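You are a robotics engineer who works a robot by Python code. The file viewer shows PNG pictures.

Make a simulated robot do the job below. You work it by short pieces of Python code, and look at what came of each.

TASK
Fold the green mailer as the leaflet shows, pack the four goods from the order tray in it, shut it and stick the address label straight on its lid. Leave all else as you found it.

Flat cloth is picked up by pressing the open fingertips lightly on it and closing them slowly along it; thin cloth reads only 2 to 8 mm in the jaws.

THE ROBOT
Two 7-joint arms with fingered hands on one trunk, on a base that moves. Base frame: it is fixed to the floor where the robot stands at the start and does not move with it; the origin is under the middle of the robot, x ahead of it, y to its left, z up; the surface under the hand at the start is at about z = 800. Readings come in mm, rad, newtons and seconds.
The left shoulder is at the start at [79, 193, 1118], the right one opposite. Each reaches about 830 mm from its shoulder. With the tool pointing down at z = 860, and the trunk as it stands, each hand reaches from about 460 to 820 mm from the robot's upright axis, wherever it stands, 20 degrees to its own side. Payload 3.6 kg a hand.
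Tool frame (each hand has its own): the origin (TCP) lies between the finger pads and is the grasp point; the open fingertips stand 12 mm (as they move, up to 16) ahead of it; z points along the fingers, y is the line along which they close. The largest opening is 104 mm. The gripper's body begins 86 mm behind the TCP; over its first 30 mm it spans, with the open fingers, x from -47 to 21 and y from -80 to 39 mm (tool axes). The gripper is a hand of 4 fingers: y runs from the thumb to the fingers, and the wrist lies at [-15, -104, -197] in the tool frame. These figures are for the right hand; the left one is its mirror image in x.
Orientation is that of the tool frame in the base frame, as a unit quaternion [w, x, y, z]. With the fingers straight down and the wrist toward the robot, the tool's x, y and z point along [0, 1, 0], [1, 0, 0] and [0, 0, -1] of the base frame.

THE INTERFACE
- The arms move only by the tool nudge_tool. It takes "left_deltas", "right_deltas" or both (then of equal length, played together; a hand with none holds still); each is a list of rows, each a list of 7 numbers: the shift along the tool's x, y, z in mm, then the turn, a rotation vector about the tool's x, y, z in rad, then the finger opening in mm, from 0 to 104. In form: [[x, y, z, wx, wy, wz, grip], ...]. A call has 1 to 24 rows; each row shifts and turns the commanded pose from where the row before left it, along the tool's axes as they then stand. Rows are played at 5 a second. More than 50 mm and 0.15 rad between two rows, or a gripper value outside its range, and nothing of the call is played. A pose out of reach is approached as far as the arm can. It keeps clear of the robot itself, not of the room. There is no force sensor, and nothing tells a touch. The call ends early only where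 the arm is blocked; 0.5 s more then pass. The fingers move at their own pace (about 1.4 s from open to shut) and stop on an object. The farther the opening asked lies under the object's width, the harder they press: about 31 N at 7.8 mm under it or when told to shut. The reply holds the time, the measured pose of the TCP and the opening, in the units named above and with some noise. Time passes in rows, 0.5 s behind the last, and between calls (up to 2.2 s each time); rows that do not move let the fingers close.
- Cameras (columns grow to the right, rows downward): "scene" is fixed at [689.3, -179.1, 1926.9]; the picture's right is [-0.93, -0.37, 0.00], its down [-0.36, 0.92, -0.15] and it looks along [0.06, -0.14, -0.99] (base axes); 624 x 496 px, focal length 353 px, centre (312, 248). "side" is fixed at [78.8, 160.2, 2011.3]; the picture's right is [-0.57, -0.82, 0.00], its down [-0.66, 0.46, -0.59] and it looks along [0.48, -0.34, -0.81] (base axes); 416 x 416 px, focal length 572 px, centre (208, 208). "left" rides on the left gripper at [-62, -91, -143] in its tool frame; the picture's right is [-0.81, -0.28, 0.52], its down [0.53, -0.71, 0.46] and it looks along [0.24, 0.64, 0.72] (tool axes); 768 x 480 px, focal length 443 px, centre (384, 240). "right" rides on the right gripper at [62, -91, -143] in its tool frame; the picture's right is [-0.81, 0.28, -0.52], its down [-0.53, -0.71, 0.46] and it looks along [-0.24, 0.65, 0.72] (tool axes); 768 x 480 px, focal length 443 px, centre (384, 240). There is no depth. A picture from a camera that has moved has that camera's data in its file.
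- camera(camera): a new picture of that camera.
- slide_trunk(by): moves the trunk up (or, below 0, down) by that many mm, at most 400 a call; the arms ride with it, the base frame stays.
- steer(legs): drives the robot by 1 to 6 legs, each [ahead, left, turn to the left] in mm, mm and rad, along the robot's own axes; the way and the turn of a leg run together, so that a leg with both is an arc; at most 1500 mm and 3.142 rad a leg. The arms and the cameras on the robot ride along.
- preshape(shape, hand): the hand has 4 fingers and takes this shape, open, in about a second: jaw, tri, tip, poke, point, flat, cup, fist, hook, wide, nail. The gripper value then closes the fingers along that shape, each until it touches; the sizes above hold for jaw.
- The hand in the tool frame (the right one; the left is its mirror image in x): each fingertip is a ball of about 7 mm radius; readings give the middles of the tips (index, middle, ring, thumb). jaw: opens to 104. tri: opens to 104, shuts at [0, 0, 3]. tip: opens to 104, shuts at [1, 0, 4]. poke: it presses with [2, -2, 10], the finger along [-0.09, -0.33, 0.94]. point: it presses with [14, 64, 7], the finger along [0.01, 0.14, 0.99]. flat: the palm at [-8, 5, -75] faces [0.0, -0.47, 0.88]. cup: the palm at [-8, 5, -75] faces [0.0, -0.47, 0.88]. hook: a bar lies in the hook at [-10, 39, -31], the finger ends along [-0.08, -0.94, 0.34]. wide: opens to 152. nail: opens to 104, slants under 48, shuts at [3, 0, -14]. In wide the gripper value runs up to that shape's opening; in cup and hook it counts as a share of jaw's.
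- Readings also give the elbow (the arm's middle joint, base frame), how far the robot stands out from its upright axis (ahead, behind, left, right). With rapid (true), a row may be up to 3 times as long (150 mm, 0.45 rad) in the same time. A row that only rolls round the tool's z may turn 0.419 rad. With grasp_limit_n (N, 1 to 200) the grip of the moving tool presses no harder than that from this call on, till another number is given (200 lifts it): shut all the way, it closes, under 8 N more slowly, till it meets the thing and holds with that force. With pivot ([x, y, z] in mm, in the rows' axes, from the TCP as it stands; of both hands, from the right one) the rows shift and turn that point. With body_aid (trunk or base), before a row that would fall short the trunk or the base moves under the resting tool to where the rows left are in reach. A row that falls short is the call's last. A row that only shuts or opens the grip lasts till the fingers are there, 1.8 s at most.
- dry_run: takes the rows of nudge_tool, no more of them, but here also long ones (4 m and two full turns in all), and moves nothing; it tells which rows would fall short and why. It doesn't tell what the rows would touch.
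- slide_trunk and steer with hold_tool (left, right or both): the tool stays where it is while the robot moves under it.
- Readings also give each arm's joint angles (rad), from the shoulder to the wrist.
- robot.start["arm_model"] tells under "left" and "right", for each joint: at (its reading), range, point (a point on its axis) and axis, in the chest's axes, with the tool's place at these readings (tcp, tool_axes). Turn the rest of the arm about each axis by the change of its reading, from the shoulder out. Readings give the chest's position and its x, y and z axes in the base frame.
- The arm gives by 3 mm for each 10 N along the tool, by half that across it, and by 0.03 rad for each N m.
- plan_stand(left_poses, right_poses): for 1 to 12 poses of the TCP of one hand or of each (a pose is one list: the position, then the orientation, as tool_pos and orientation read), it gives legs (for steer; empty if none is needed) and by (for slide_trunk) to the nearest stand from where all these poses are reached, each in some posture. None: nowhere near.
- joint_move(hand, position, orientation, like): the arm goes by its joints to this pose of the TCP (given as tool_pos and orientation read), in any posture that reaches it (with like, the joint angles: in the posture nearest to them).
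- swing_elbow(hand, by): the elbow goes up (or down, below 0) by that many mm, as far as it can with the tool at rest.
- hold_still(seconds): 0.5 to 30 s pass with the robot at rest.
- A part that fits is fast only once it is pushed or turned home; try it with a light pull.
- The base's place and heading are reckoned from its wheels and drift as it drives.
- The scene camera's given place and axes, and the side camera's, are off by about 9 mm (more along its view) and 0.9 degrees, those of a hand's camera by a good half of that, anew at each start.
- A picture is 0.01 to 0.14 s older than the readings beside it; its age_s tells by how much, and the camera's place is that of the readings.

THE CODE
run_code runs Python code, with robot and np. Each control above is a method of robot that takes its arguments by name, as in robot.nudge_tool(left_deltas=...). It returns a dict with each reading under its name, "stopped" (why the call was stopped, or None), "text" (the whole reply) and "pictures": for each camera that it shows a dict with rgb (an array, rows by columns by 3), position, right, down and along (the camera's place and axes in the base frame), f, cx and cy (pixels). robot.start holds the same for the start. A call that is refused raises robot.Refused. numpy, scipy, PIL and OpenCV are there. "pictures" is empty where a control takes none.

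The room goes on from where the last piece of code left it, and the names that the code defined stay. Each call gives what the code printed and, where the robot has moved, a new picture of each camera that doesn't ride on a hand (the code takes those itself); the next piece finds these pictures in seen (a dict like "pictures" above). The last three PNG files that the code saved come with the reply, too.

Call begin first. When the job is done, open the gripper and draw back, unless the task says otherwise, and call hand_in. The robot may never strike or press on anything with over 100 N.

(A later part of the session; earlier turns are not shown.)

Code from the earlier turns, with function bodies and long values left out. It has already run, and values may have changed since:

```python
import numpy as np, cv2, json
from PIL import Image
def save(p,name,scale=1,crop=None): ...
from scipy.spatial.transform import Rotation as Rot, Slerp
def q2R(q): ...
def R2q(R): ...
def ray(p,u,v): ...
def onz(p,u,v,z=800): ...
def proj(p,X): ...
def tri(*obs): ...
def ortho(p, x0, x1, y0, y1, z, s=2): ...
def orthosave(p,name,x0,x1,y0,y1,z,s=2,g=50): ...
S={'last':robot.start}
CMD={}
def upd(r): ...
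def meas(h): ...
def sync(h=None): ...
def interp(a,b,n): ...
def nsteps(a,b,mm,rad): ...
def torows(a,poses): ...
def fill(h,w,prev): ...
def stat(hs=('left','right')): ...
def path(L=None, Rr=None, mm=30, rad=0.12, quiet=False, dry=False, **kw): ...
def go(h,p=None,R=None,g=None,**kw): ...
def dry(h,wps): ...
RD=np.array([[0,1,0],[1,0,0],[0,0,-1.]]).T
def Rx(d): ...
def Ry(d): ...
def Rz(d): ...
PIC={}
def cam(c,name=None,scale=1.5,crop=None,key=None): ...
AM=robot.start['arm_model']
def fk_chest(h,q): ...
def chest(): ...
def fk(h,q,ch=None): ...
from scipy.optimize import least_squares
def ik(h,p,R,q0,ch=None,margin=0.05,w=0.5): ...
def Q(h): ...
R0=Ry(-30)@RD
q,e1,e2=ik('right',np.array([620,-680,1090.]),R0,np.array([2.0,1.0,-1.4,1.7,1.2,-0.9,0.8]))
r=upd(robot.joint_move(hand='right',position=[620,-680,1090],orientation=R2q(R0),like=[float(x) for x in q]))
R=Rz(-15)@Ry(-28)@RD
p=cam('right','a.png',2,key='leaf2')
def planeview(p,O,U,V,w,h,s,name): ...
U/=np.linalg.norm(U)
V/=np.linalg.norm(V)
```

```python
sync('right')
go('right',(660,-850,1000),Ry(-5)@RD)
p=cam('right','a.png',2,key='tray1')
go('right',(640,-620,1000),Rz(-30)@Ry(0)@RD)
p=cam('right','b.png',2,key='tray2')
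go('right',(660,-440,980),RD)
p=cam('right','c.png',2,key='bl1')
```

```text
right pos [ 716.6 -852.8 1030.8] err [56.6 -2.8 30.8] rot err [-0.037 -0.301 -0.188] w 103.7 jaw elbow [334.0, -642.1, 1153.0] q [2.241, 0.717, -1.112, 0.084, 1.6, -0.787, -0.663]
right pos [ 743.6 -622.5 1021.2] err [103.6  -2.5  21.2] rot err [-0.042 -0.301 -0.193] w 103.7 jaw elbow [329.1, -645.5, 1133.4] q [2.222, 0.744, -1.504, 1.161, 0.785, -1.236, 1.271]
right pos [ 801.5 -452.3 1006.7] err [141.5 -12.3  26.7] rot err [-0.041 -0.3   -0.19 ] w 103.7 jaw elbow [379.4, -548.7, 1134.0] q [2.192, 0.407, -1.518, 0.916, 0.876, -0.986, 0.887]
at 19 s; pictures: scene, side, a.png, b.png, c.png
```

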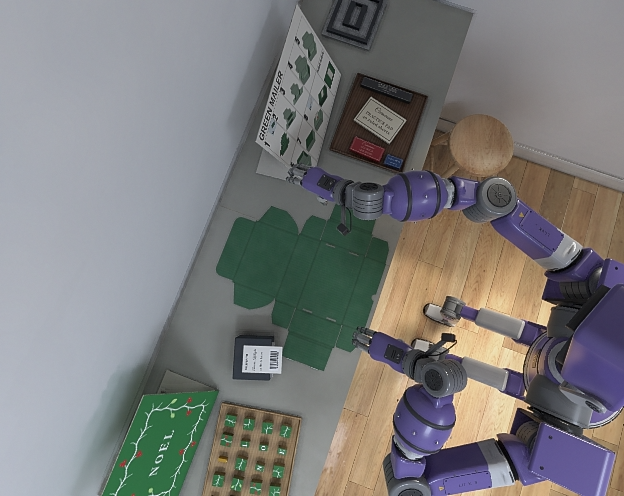

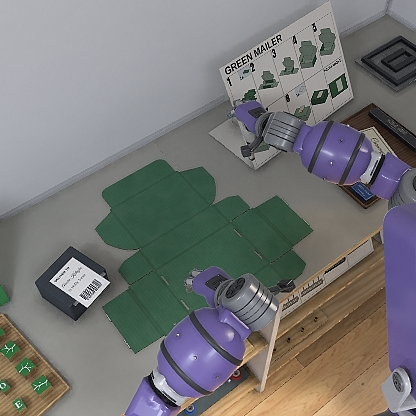

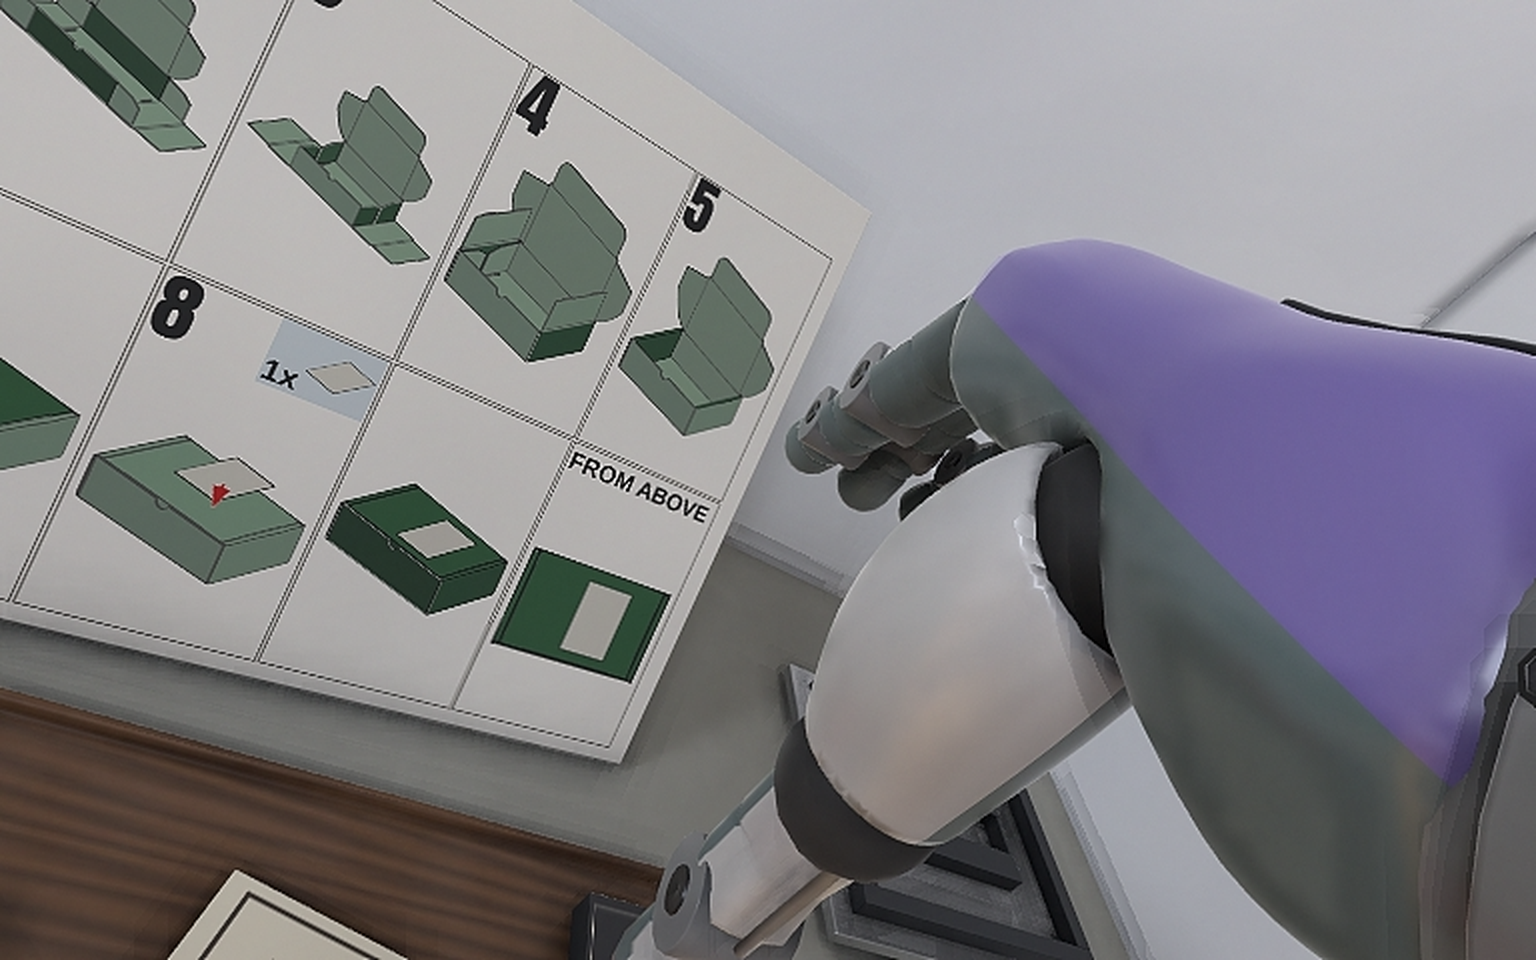

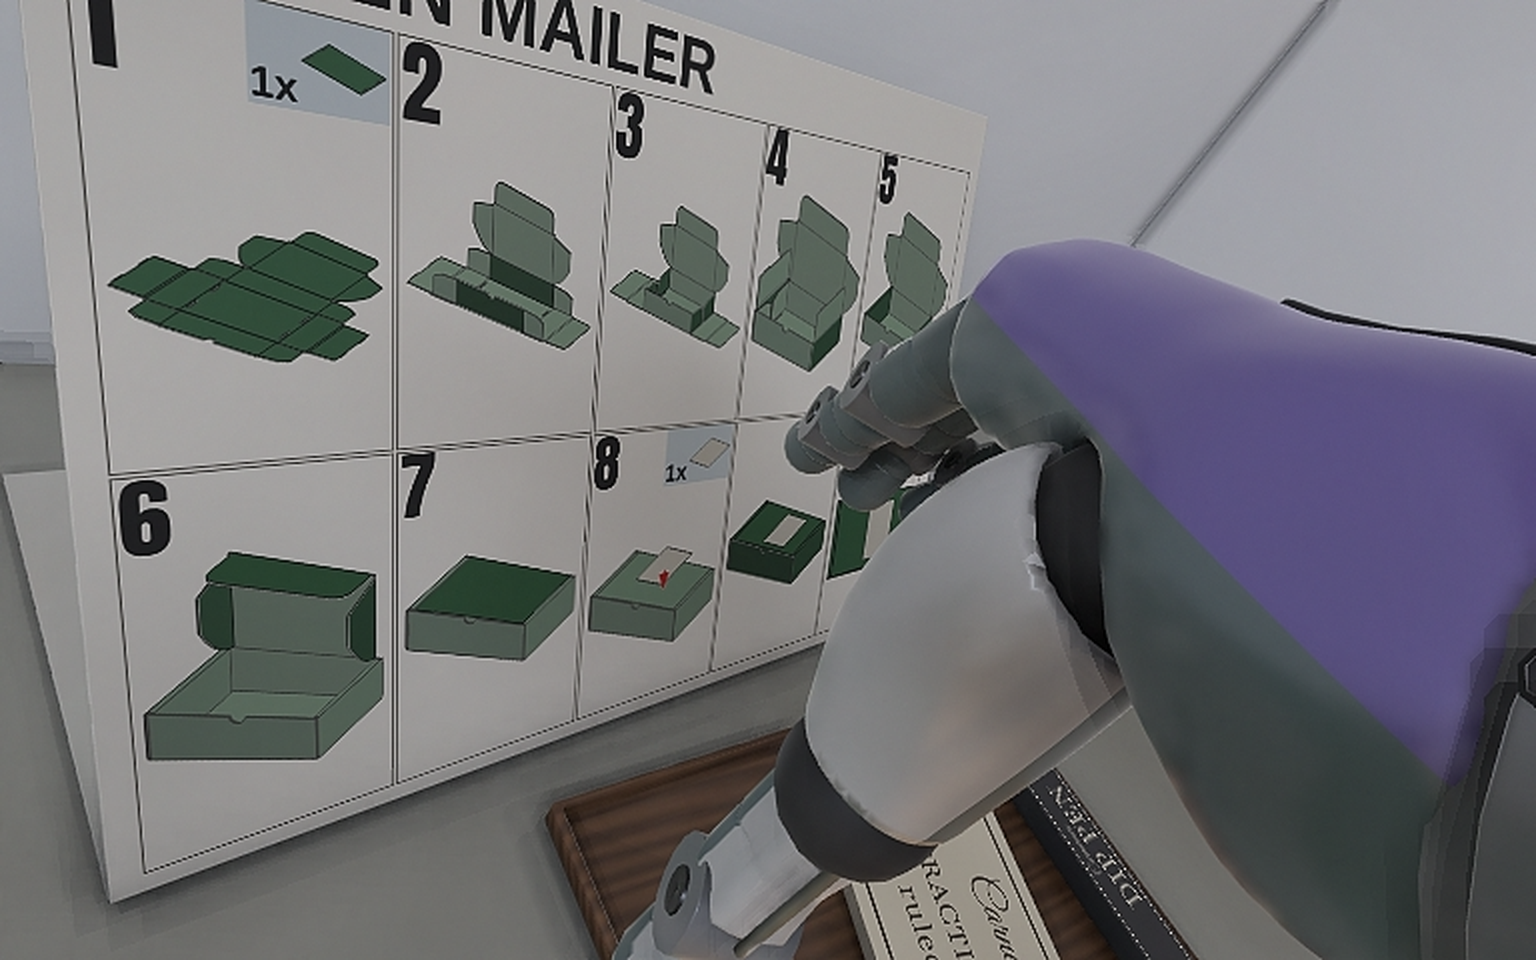

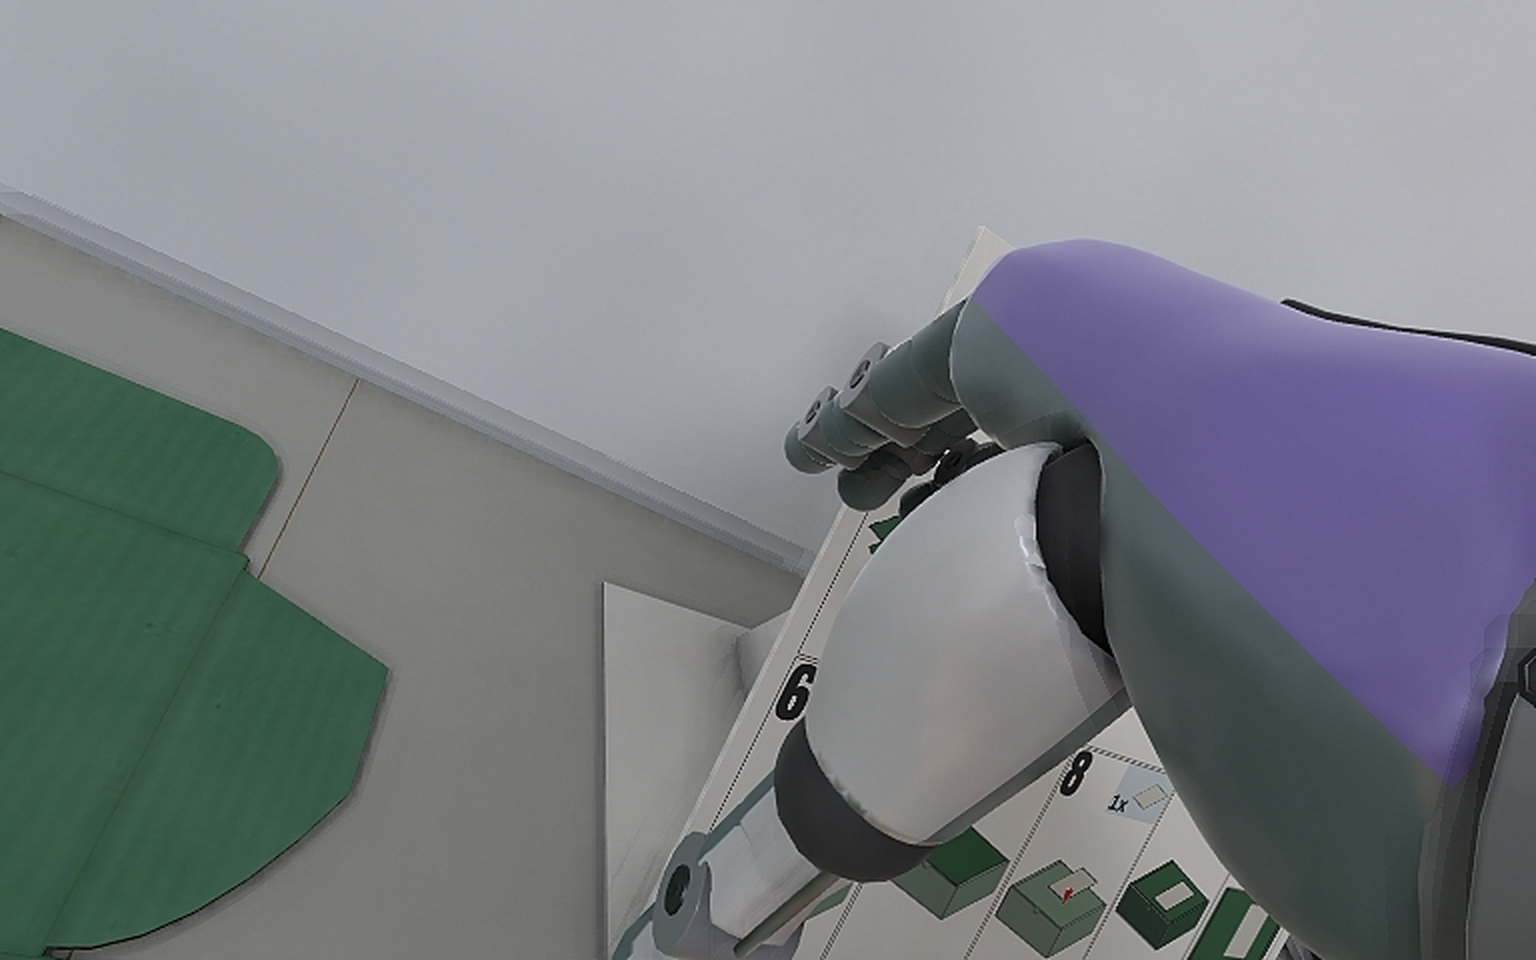

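```python
class Halt(Exception): pass
def path(L=None,Rr=None,mm=30,rad=0.12,quiet=False,dry=False,check=True,tol=8,**kw):
    W={h:w for h,w in (('left',L),('right',Rr)) if w is not None}
    n=max(len(w) for w in W.values())
    cur={h:CMD[h] for h in W}; poses={h:[] for h in W}
    for i in range(n):
        nxt={h:fill(h,W[h][i] if i<len(W[h]) else None,cur[h]) for h in W}
        k=max(nsteps(cur[h],nxt[h],mm,rad) for h in W)
        for h in W: poses[h]+=interp(cur[h],nxt[h],k)
        cur=nxt
    N=len(next(iter(poses.values())))
    if dry:
        args={h+'_deltas':torows(CMD[h],poses[h][:24]) for h in W}
        r=robot.dry_run(**args); print(r['text']); return r
    for s in range(0,N,24):
        args={h+'_deltas':torows(CMD[h],poses[h][s:s+24]) for h in W}
        if check:
            d=robot.dry_run(**args)
            if 'fall short' in d['text']:
                print(d['text'][:900]); raise Halt('dry run falls short (chunk at row %d of %d)'%(s,N))
        r=upd(robot.nudge_tool(**args,**kw))
        for h in W: CMD[h]=poses[h][s:s+24][-1]
        extra=[l for l in r['text'].split('\n') if not l.startswith(('time','left_','right_','trunk','robot x','stands','chest'))]
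        if extra: print('NOTE',extra)
        bad=r['stopped'] or any('short' in l for l in extra)
        for h in W:
            p,R=meas(h)
            if np.linalg.norm(p-CMD[h][0])>tol or np.linalg.norm(Rot.from_matrix(R@CMD[h][1].T).as_rotvec())>0.1: bad=True
        if bad:
            print('STOPPED',r['stopped']); stat(W.keys())
            for h in W: sync(h)
            raise Halt('off the plan')
    if not quiet: stat(W.keys())
    return True
sync()
go('right',(620,-452,1007),RD)
go('right',(600,-452,970),RD)
p=cam('right','c.png',2,key='bl1')
```

```text
NOTE ["right joints allow a turn about the tool's z of: [2.094, -1.92]"]
right pos [ 618.9 -451.6 1006.6] err [-1.1  0.4 -0.4] rot err [-0.    -0.     0.003] w 103.7 jaw elbow [310.0, -665.6, 1149.9] q [2.239, 0.831, -1.468, 1.689, 1.18, -1.328, 0.887]
NOTE ["right joints allow a turn about the tool's z of: [2.443, -2.094]"]
right pos [ 598.9 -451.6  969.9] err [-1.1  0.4 -0.1] rot err [ 0.    -0.003  0.003] w 103.7 jaw elbow [299.9, -679.2, 1131.6] q [2.168, 0.89, -1.484, 1.812, 1.105, -1.299, 0.969]
at 22 s; pictures: scene, side, c.png
```

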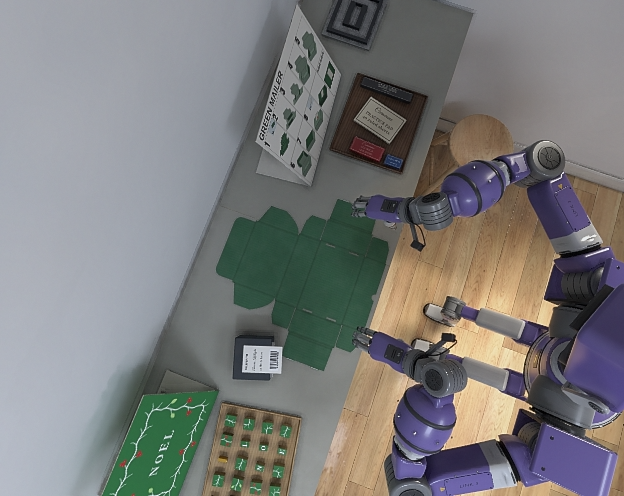

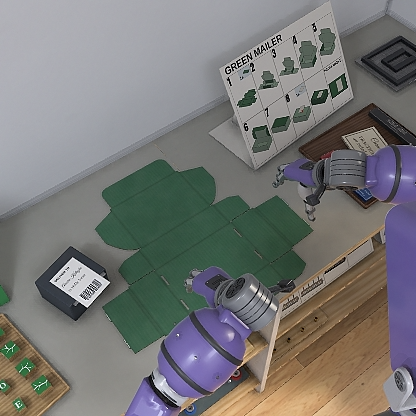

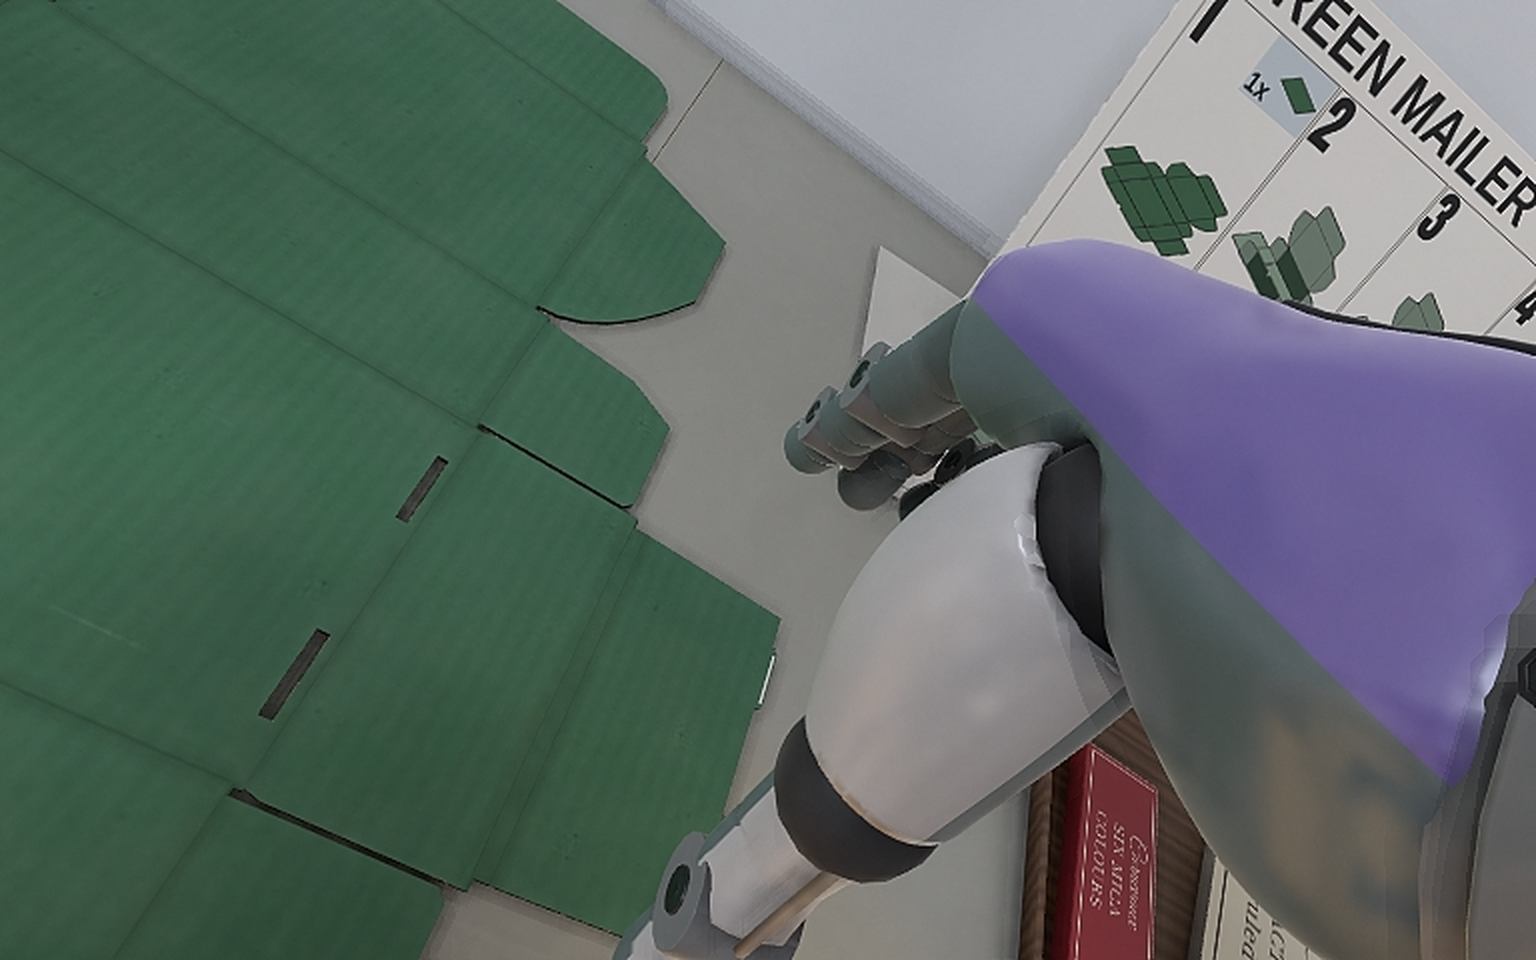

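```python
import re
_old=path
def path(*a,**k):
    import io,contextlib
    buf=io.StringIO()
    try:
        with contextlib.redirect_stdout(buf): return _old(*a,**k)
    finally:
        t=buf.getvalue()
        t='\n'.join(l for l in t.split('\n') if l and not (l.startswith('NOTE') and len(re.sub(r'"(left|right) joints allow[^"]*"','',l))<14))
        if t: print(t)
VIEWS=[]
def view(h,name=''):
    p=cam(h,name,2); P,R=meas(h); p['h']=h;p['tp']=P;p['tR']=R; VIEWS.append(p); return p
robot.hold_still(seconds=0.5)
view('right')
go('left',(560,-40,1000),RD)
view('left','a.png')
for pos,R in [((620,-400,950),Rz(40)@RD),((560,-380,960),Ry(15)@RD),((660,-420,940),Rz(70)@RD),((600,-480,920),Rz(25)@Ry(-15)@RD)]:
    try:
        go('right',pos,R); view('right')
    except Halt as e: print(e)
go('right',(600,-500,1000),RD)
for pos,R in [((620,-120,960),Rz(-40)@RD),((560,-140,960),Ry(15)@RD),((660,-100,960),Rz(-70)@RD),((580,-60,940),Rz(-25)@Ry(-15)@RD)]:
    try:
        go('left',pos,R); view('left')
    except Halt as e: print(e)
def sheet(ps,name,cols=3,s=0.66):
    ims=[cv2.resize(np.asarray(p['rgb'] if isinstance(p,dict) else p).astype(np.uint8),None,fx=s,fy=s,interpolation=cv2.INTER_AREA if s<1 else cv2.INTER_CUBIC) for p in ps]
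    while len(ims)%cols: ims.append(np.zeros_like(ims[0]))
    Image.fromarray(np.vstack([np.hstack(ims[i:i+cols]) for i in range(0,len(ims),cols)])).save(name)
sheet(VIEWS,'b.png')
```

```text
left pos [ 559.5  -37.6 1000.6] err [-0.5  2.4  0.6] rot err [-0.001 -0.001 -0.003] w 103.9 jaw elbow [276.3, 172.4, 1082.6] q [1.843, 0.951, -0.946, 1.944, 1.056, -1.578, 0.827]
right pos [ 619.  -399.1  950.4] err [-1.   0.9  0.4] rot err [-0.     0.     0.004] w 103.7 jaw elbow [317.5, -657.5, 1114.0] q [2.073, 0.787, -1.414, 1.548, 1.496, -1.049, 0.063]
right pos [ 558.8 -381.1  959.6] err [-1.2 -1.1 -0.4] rot err [-0.003 -0.004  0.002] w 103.7 jaw elbow [337.6, -625.8, 1147.6] q [2.208, 0.684, -1.527, 1.723, 1.321, -1.464, 1.047]
right pos [ 659.8 -419.1  939.6] err [-0.2  0.9 -0.4] rot err [ 0.006 -0.001  0.012] w 103.7 jaw elbow [360.6, -593.5, 1095.8] q [2.007, 0.55, -1.241, 0.929, 1.836, -1.314, -0.915]
right pos [ 598.8 -478.1  919.3] err [-1.2  1.9 -0.7] rot err [0.    0.002 0.007] w 103.7 jaw elbow [231.1, -726.5, 1078.9] q [1.831, 1.141, -1.318, 1.878, 1.121, -0.733, 0.424]
right pos [ 599.6 -498.5 1000.4] err [-0.4  1.5  0.4] rot err [-0.     0.003  0.006] w 103.7 jaw elbow [280.3, -694.1, 1118.9] q [2.093, 0.965, -1.281, 1.765, 1.155, -1.375, 0.784]
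left pos [ 621.2 -118.5  960.2] err [1.2 1.5 0.2] rot err [0.002 0.001 0.004] w 103.9 jaw elbow [328.4, 116.1, 1057.5] q [1.813, 0.696, -0.962, 1.536, 1.29, -1.312, 0.016]
left pos [ 560.7 -137.8  958.2] err [ 0.7  2.2 -1.8] rot err [-0.004  0.001  0.001] w 103.9 jaw elbow [345.8, 92.6, 1073.8] q [1.894, 0.62, -1.08, 1.71, 1.101, -1.726, 0.932]
left pos [662.1 -97.9 958.1] err [ 2.1  2.1 -1.9] rot err [ 0.003 -0.004  0.001] w 103.9 jaw elbow [364.0, 56.4, 1079.5] q [1.913, 0.478, -0.894, 0.901, 1.557, -1.485, -0.887]
left pos [580.3 -57.7 939.2] err [ 0.3  2.3 -0.8] rot err [-0.003  0.001  0.003] w 103.9 jaw elbow [228.3, 192.5, 1029.7] q [1.454, 1.054, -0.805, 1.972, 1.033, -0.984, 0.386]
at 42 s; pictures: scene, side, a.png, b.png
```

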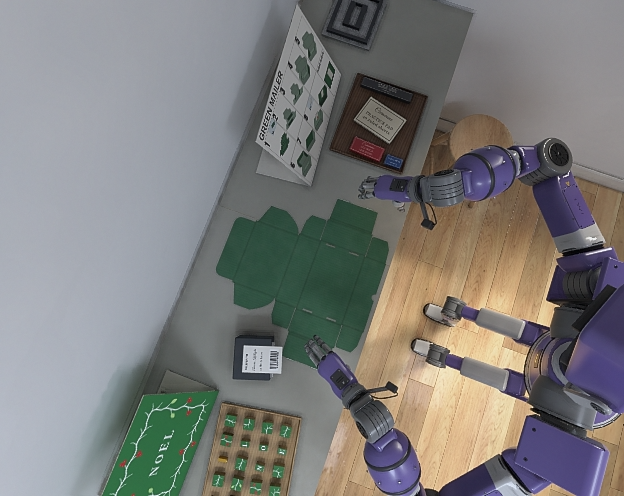

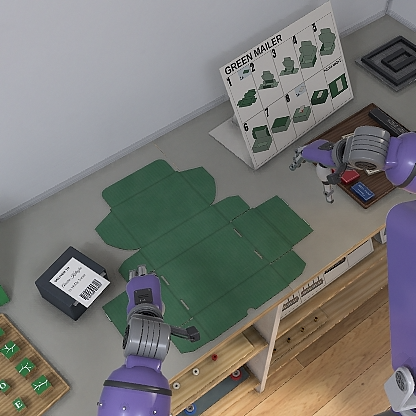

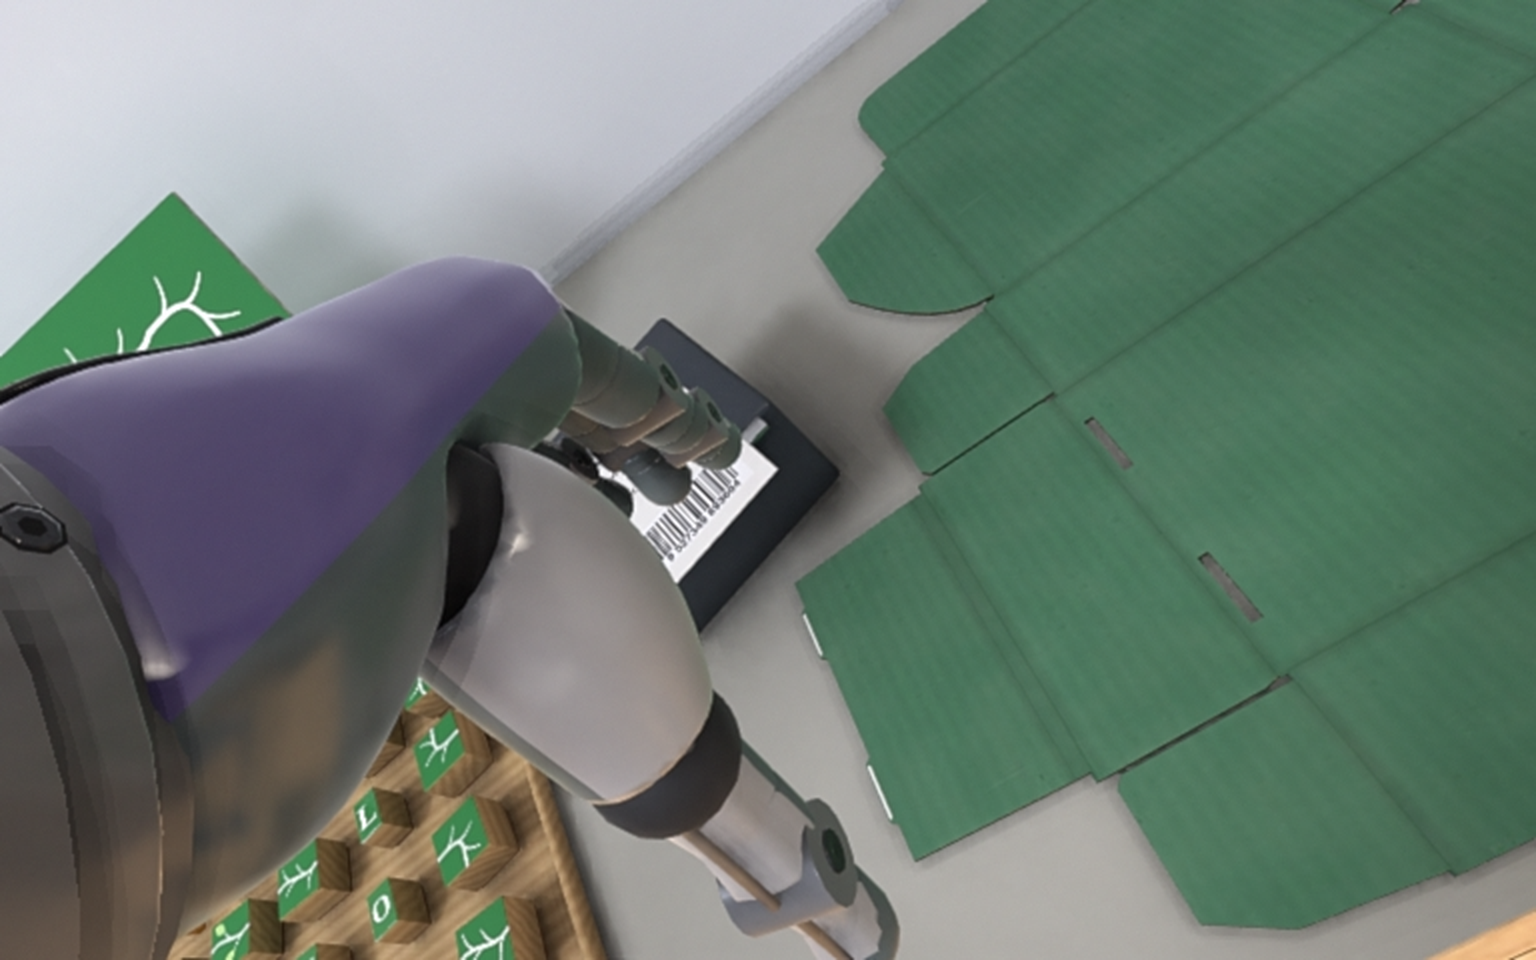

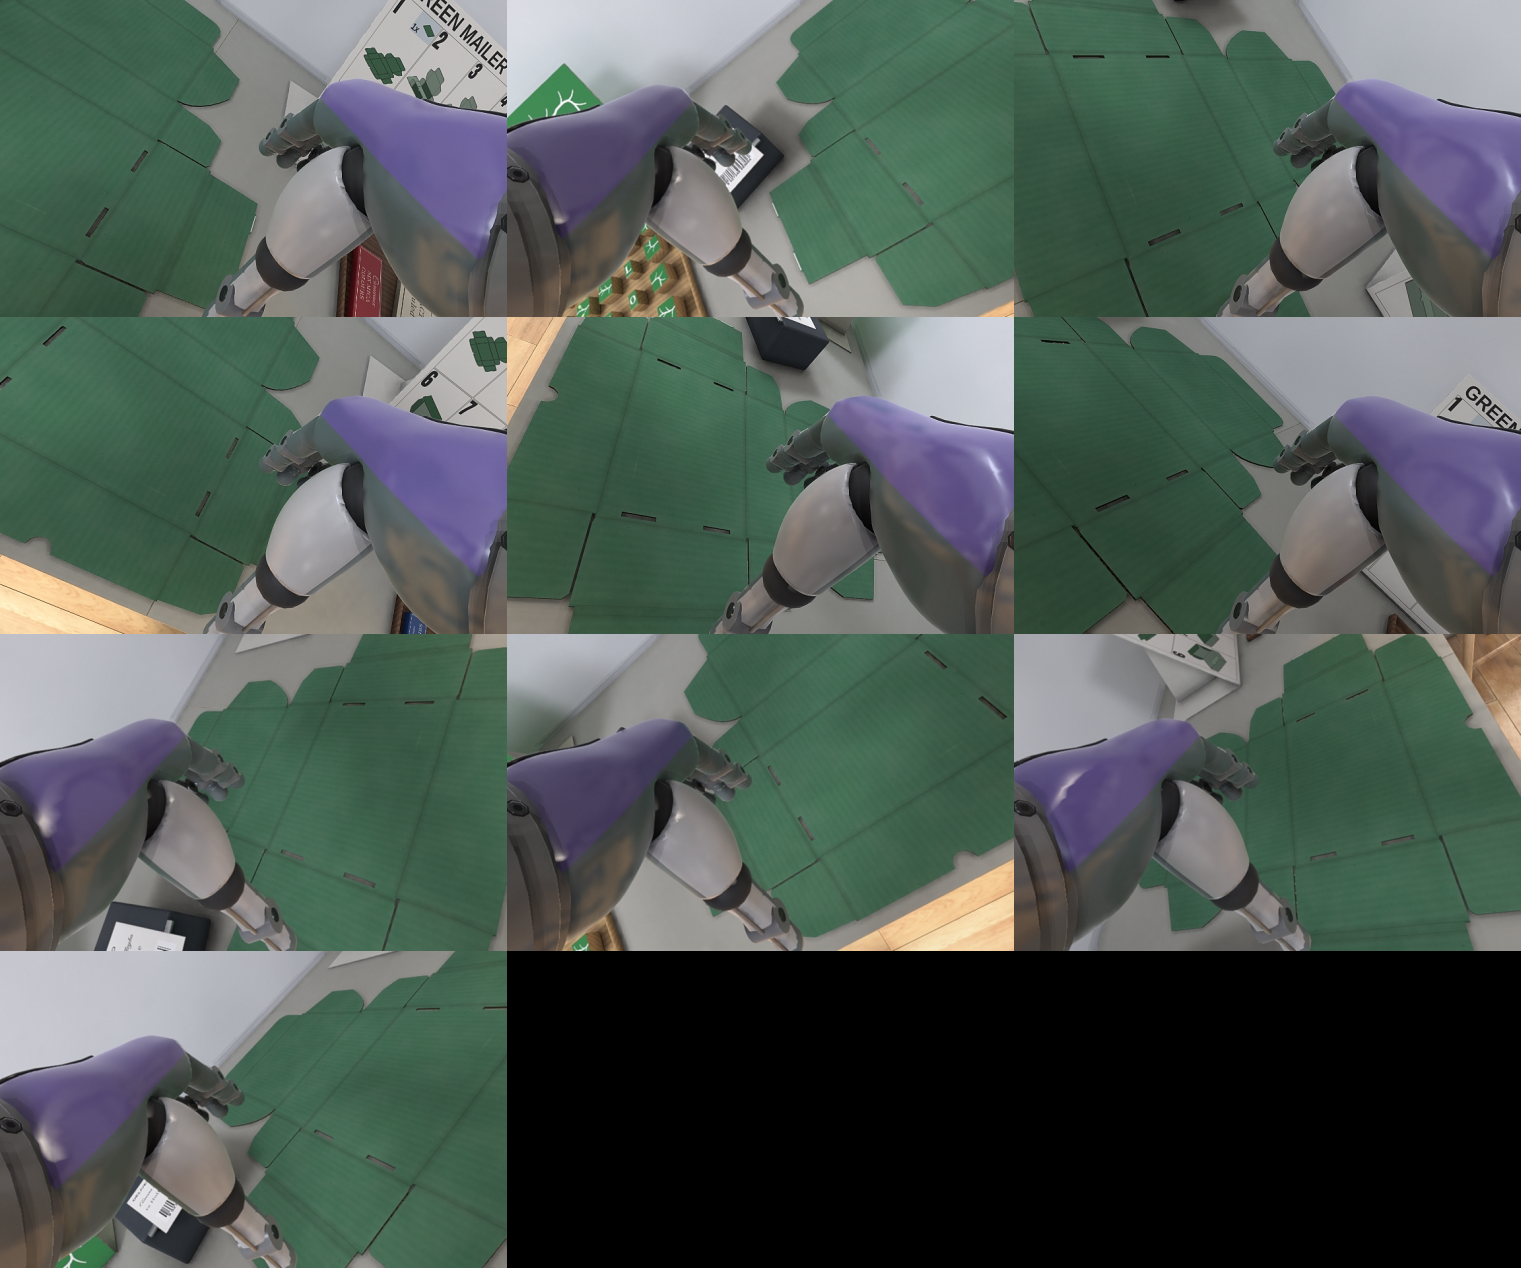

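```python
def greenness(rgb):
    a=np.asarray(rgb).astype(float); return (a[...,1]-0.5*(a[...,0]+a[...,2]))
slots0=np.array([[690,-143,803],[610,-146,803],[699,-368,803],[618,-371,803.]])
OBS=[];tiles=[]
for i,p in enumerate(VIEWS):
    g=cv2.GaussianBlur(greenness(p['rgb']),(0,0),0.6)
    for j,X in enumerate(slots0):
        u,v=proj(p,X)
        if not(10<u<758 and 10<v<470): continue
        u0,v0=int(u),int(v); x0,y0=max(0,u0-60),max(0,v0-60)
        w=g[y0:v0+60,x0:u0+60]; med=np.percentile(w,60)
        m=(w<med*0.55).astype(np.uint8)
        n,lab,st,ce=cv2.connectedComponentsWithStats(m)
        best=None
        for k in range(1,n):
            x,y,ww,hh,a=st[k]
            if a<25 or a>900 or x==0 or y==0 or x+ww==w.shape[1] or y+hh==w.shape[0]: continue
            d=np.hypot(ce[k][0]+x0-u,ce[k][1]+y0-v)
            if d<32 and (best is None or d<best[0]): best=(d,ce[k]+[x0+0.5,y0+0.5],a)
        if best: OBS.append((i,j,*best[1])); print(i,p['h'],j,np.round(best[1],1),round(best[0],1),best[2])
```

```text
0 right 2 [211.1 244.4] 17.9 244
0 right 3 [147.1 337.5] 25.0 426
1 left 0 [554.4 222. ] 11.8 177
1 left 1 [615.5 294.2] 13.3 279
2 right 0 [217.6  86. ] 12.9 139
2 right 1 [112.5  86.4] 19.0 225
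2 right 2 [329.4 317.1] 16.5 232
2 right 3 [227.5 360. ] 23.0 394
3 right 0 [82.7 29.1] 17.8 314
3 right 2 [351.6 198.6] 16.7 194
3 right 3 [307.4 283.4] 20.5 270
4 right 0 [328.  105.5] 9.7 95
4 right 1 [245.6  71.3] 11.8 130
4 right 2 [317.6 323. ] 17.5 266
4 right 3 [199.4 302.8] 21.0 398
5 right 0 [62.6 37.7] 13.1 153
5 right 2 [247.  239.8] 15.7 203
5 right 3 [149.1 282.4] 24.3 420
6 left 0 [443.5 335.4] 9.0 221
6 left 1 [545.  373.1] 10.8 359
6 left 2 [536.4 106.4] 8.7 132
6 left 3 [634.4 104.3] 9.5 201
7 left 0 [405.3 214.8] 14.2 175
7 left 1 [453.5 295.1] 15.0 242
7 left 2 [649.5  39.8] 23.5 258
7 left 3 [735.9 112.1] 25.1 373
8 left 0 [469.4 336.7] 9.5 243
8 left 1 [581.9 312.8] 9.6 341
8 left 2 [442.3 126.6] 5.2 87
8 left 3 [520.3  92.2] 4.5 118
9 left 0 [491.  279.5] 6.8 170
9 left 1 [577.3 321.7] 8.6 319
9 left 2 [649.4  88.2] 7.3 120
at 42 s; pictures: none, as the robot has not moved
```

```python
def corr(p,c):
    # c: 3 shift (tool axes), 3 rotation (tool axes)
    P,R=p['tp'],p['tR']; dR=R@Rot.from_rotvec(c[3:6]).as_matrix()@R.T
    q=dict(p); q['position']=np.array(p['position'])+R@c[:3]
    for k in ('right','down','along'): q[k]=dR@np.array(p[k])
    return q
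def res(x):
    C={'left':x[:6],'right':x[6:12]}; X=np.c_[x[12:20].reshape(4,2),np.full(4,x[20])]
    r=[proj(corr(VIEWS[i],C[VIEWS[i]['h']]),X[j])-[u,v] for i,j,u,v in OBS]
    pr=np.r_[x[0:3]/4,x[3:6]/0.008,x[6:9]/4,x[9:12]/0.008]
    return np.r_[np.ravel(r)/0.8,pr]
x0=np.r_[np.zeros(12),slots0[:,:2].ravel(),803]
s=least_squares(res,x0,x_scale=np.r_[[1,1,1,.002,.002,.002]*2,np.ones(9)])
print(s.x[:6],s.x[6:12]); print(s.x[12:20].reshape(4,2),s.x[20]); print(np.sqrt(np.mean(s.fun[:-12]**2))*0.8)
cov=np.linalg.inv(s.jac.T@s.jac); print(np.sqrt(np.diag(cov)))
CAL={'left':s.x[:6].copy(),'right':s.x[6:12].copy()}
ZB=s.x[20]
def hv(h,name='',scale=2,crop=None):
    p=cam(h,name,scale,crop); P,R=meas(h); p['h']=h;p['tp']=P;p['tR']=R; return corr(p,CAL[h])
V=[corr(p,CAL[p['h']]) for p in VIEWS]
orthosave(V[0],'a.png',520,1060,-580,-180,ZB,2.2,20)
orthosave(V[1],'b.png',470,1060,-330,60,ZB,2.0,20)
orthosave(V[3],'c.png',460,860,-480,-100,ZB,2.6,20)
```

```text
[-3.13  -6.25  -8.13   0.006 -0.001  0.011] [ 0.188  1.857 -2.575  0.004  0.004 -0.006]
[[ 677.651 -140.955]
 [ 596.937 -143.443]
 [ 684.967 -363.631]
 [ 604.265 -366.241]] 803.6474177678316
0.7410283067626131
[1.424 1.151 1.32  0.004 0.003 0.003 1.246 1.123 1.387 0.004 0.003 0.003 0.448 0.436 0.396 0.399 0.418 0.397 0.354 0.356 0.742]
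at 42 s; pictures: a.png, b.png, c.png
```

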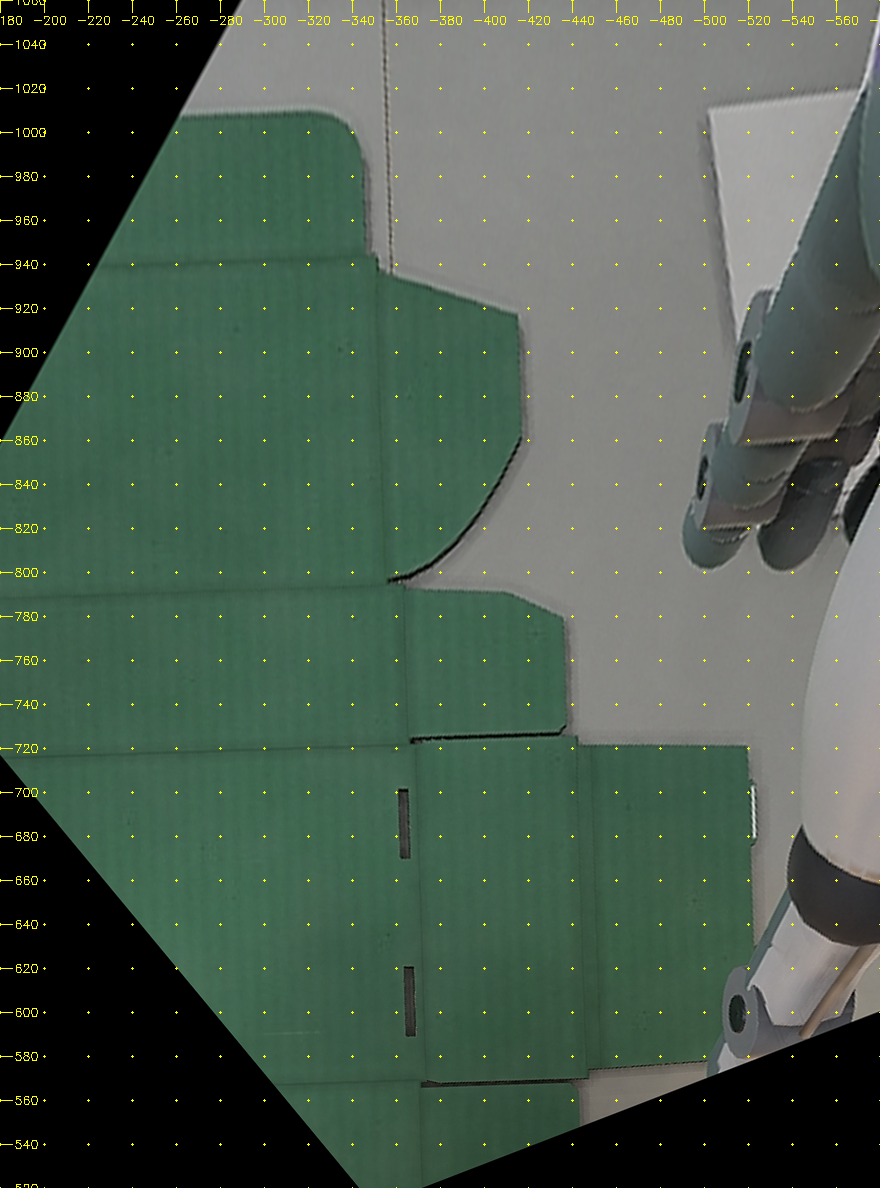

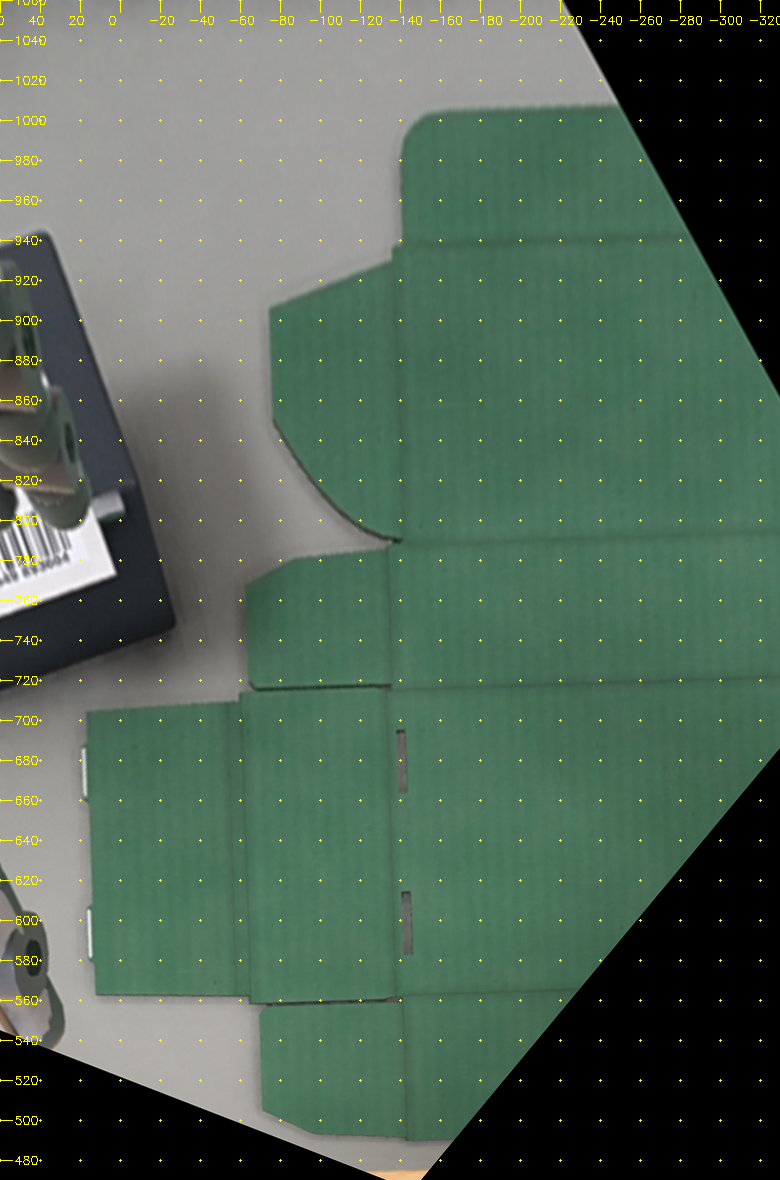

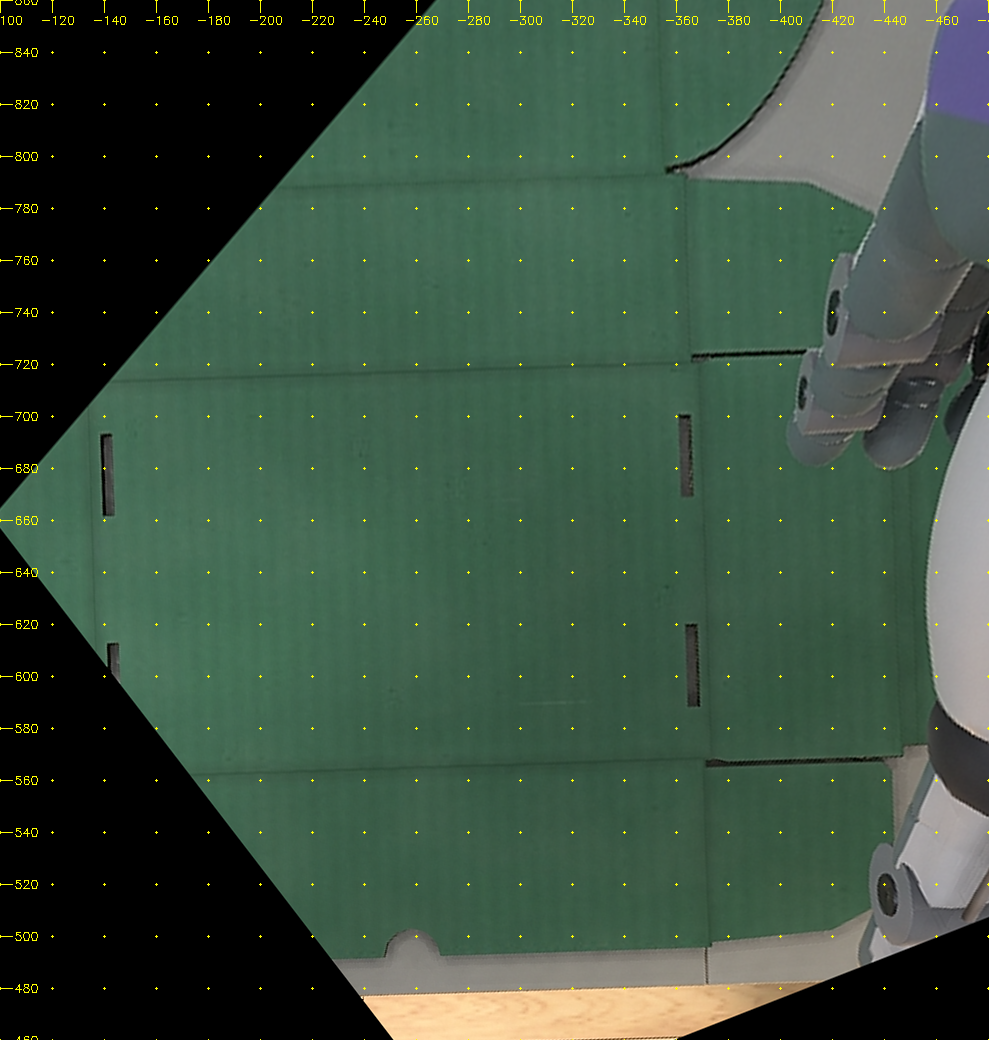

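```python
RL=Rz(-35)@Ry(-45)@RD
go('left',(560,-100,990),RL)
RR=Rz(55)@RD
go('right',(670,-330,960),RR)
shots=[]
for sh,g in [('jaw',104),('jaw',0),('nail',48),('nail',0),('poke',None),('point',None)]:
    if S['last']['right_shape']!=sh:
        r=upd(robot.preshape(shape=sh,hand='right')); CMD['right'][2]=104
    if g is not None: go('right',g=g,quiet=True)
    print(sh,g,S['last']['right_width'],S['last']['right_fingertips'])
    p=hv('left'); p2=hv('right'); shots.append((sh,g,p,p2))
sheet([s_[2] for s_ in shots],'a.png',2,1)
```

```text
left pos [561.  -99.  990.3] err [1.  1.  0.3] rot err [-0.     0.002  0.001] w 103.9 jaw elbow [170.6, 214.5, 1025.1] q [1.115, 1.196, -0.641, 2.145, 0.766, -0.319, 0.522]
right pos [ 670.2 -329.3  958.6] err [ 0.2  0.7 -1.4] rot err [0.006 0.    0.01 ] w 103.7 jaw elbow [376.7, -561.9, 1100.3] q [2.0, 0.438, -1.216, 1.08, 1.571, -1.183, -0.387]
jaw 104 103.7 [[6.0, 57.9, 3.2], [-11.7, 58.7, 4.1], [-28.3, 59.2, 0.3], [0.0, -59.1, 1.7]]
jaw 0 0.0 [[6.0, 3.8, 4.3], [-11.0, 3.0, 3.8], [-26.9, 3.7, 0.1], [-0.6, -5.6, 2.8]]
nail 48 40.7 [[1.0, 27.9, -13.6], [-9.0, -3.8, -48.2], [-25.7, -7.4, -56.1], [0.6, -28.2, -13.6]]
nail 0 0.4 [[3.9, 4.5, -13.6], [-8.9, -3.8, -47.9], [-25.2, -6.5, -54.5], [1.3, -6.6, -13.8]]
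poke None 0.4 [[3.2, 4.1, 4.1], [-9.8, -2.6, -42.2], [-25.0, -7.0, -52.5], [9.9, 0.8, -38.4]]
point None 0.4 [[14.1, 63.8, -0.4], [-8.9, -6.9, -54.7], [-24.8, -9.8, -56.5], [18.5, 33.1, -27.1]]
at 58 s; pictures: scene, side, a.png
```

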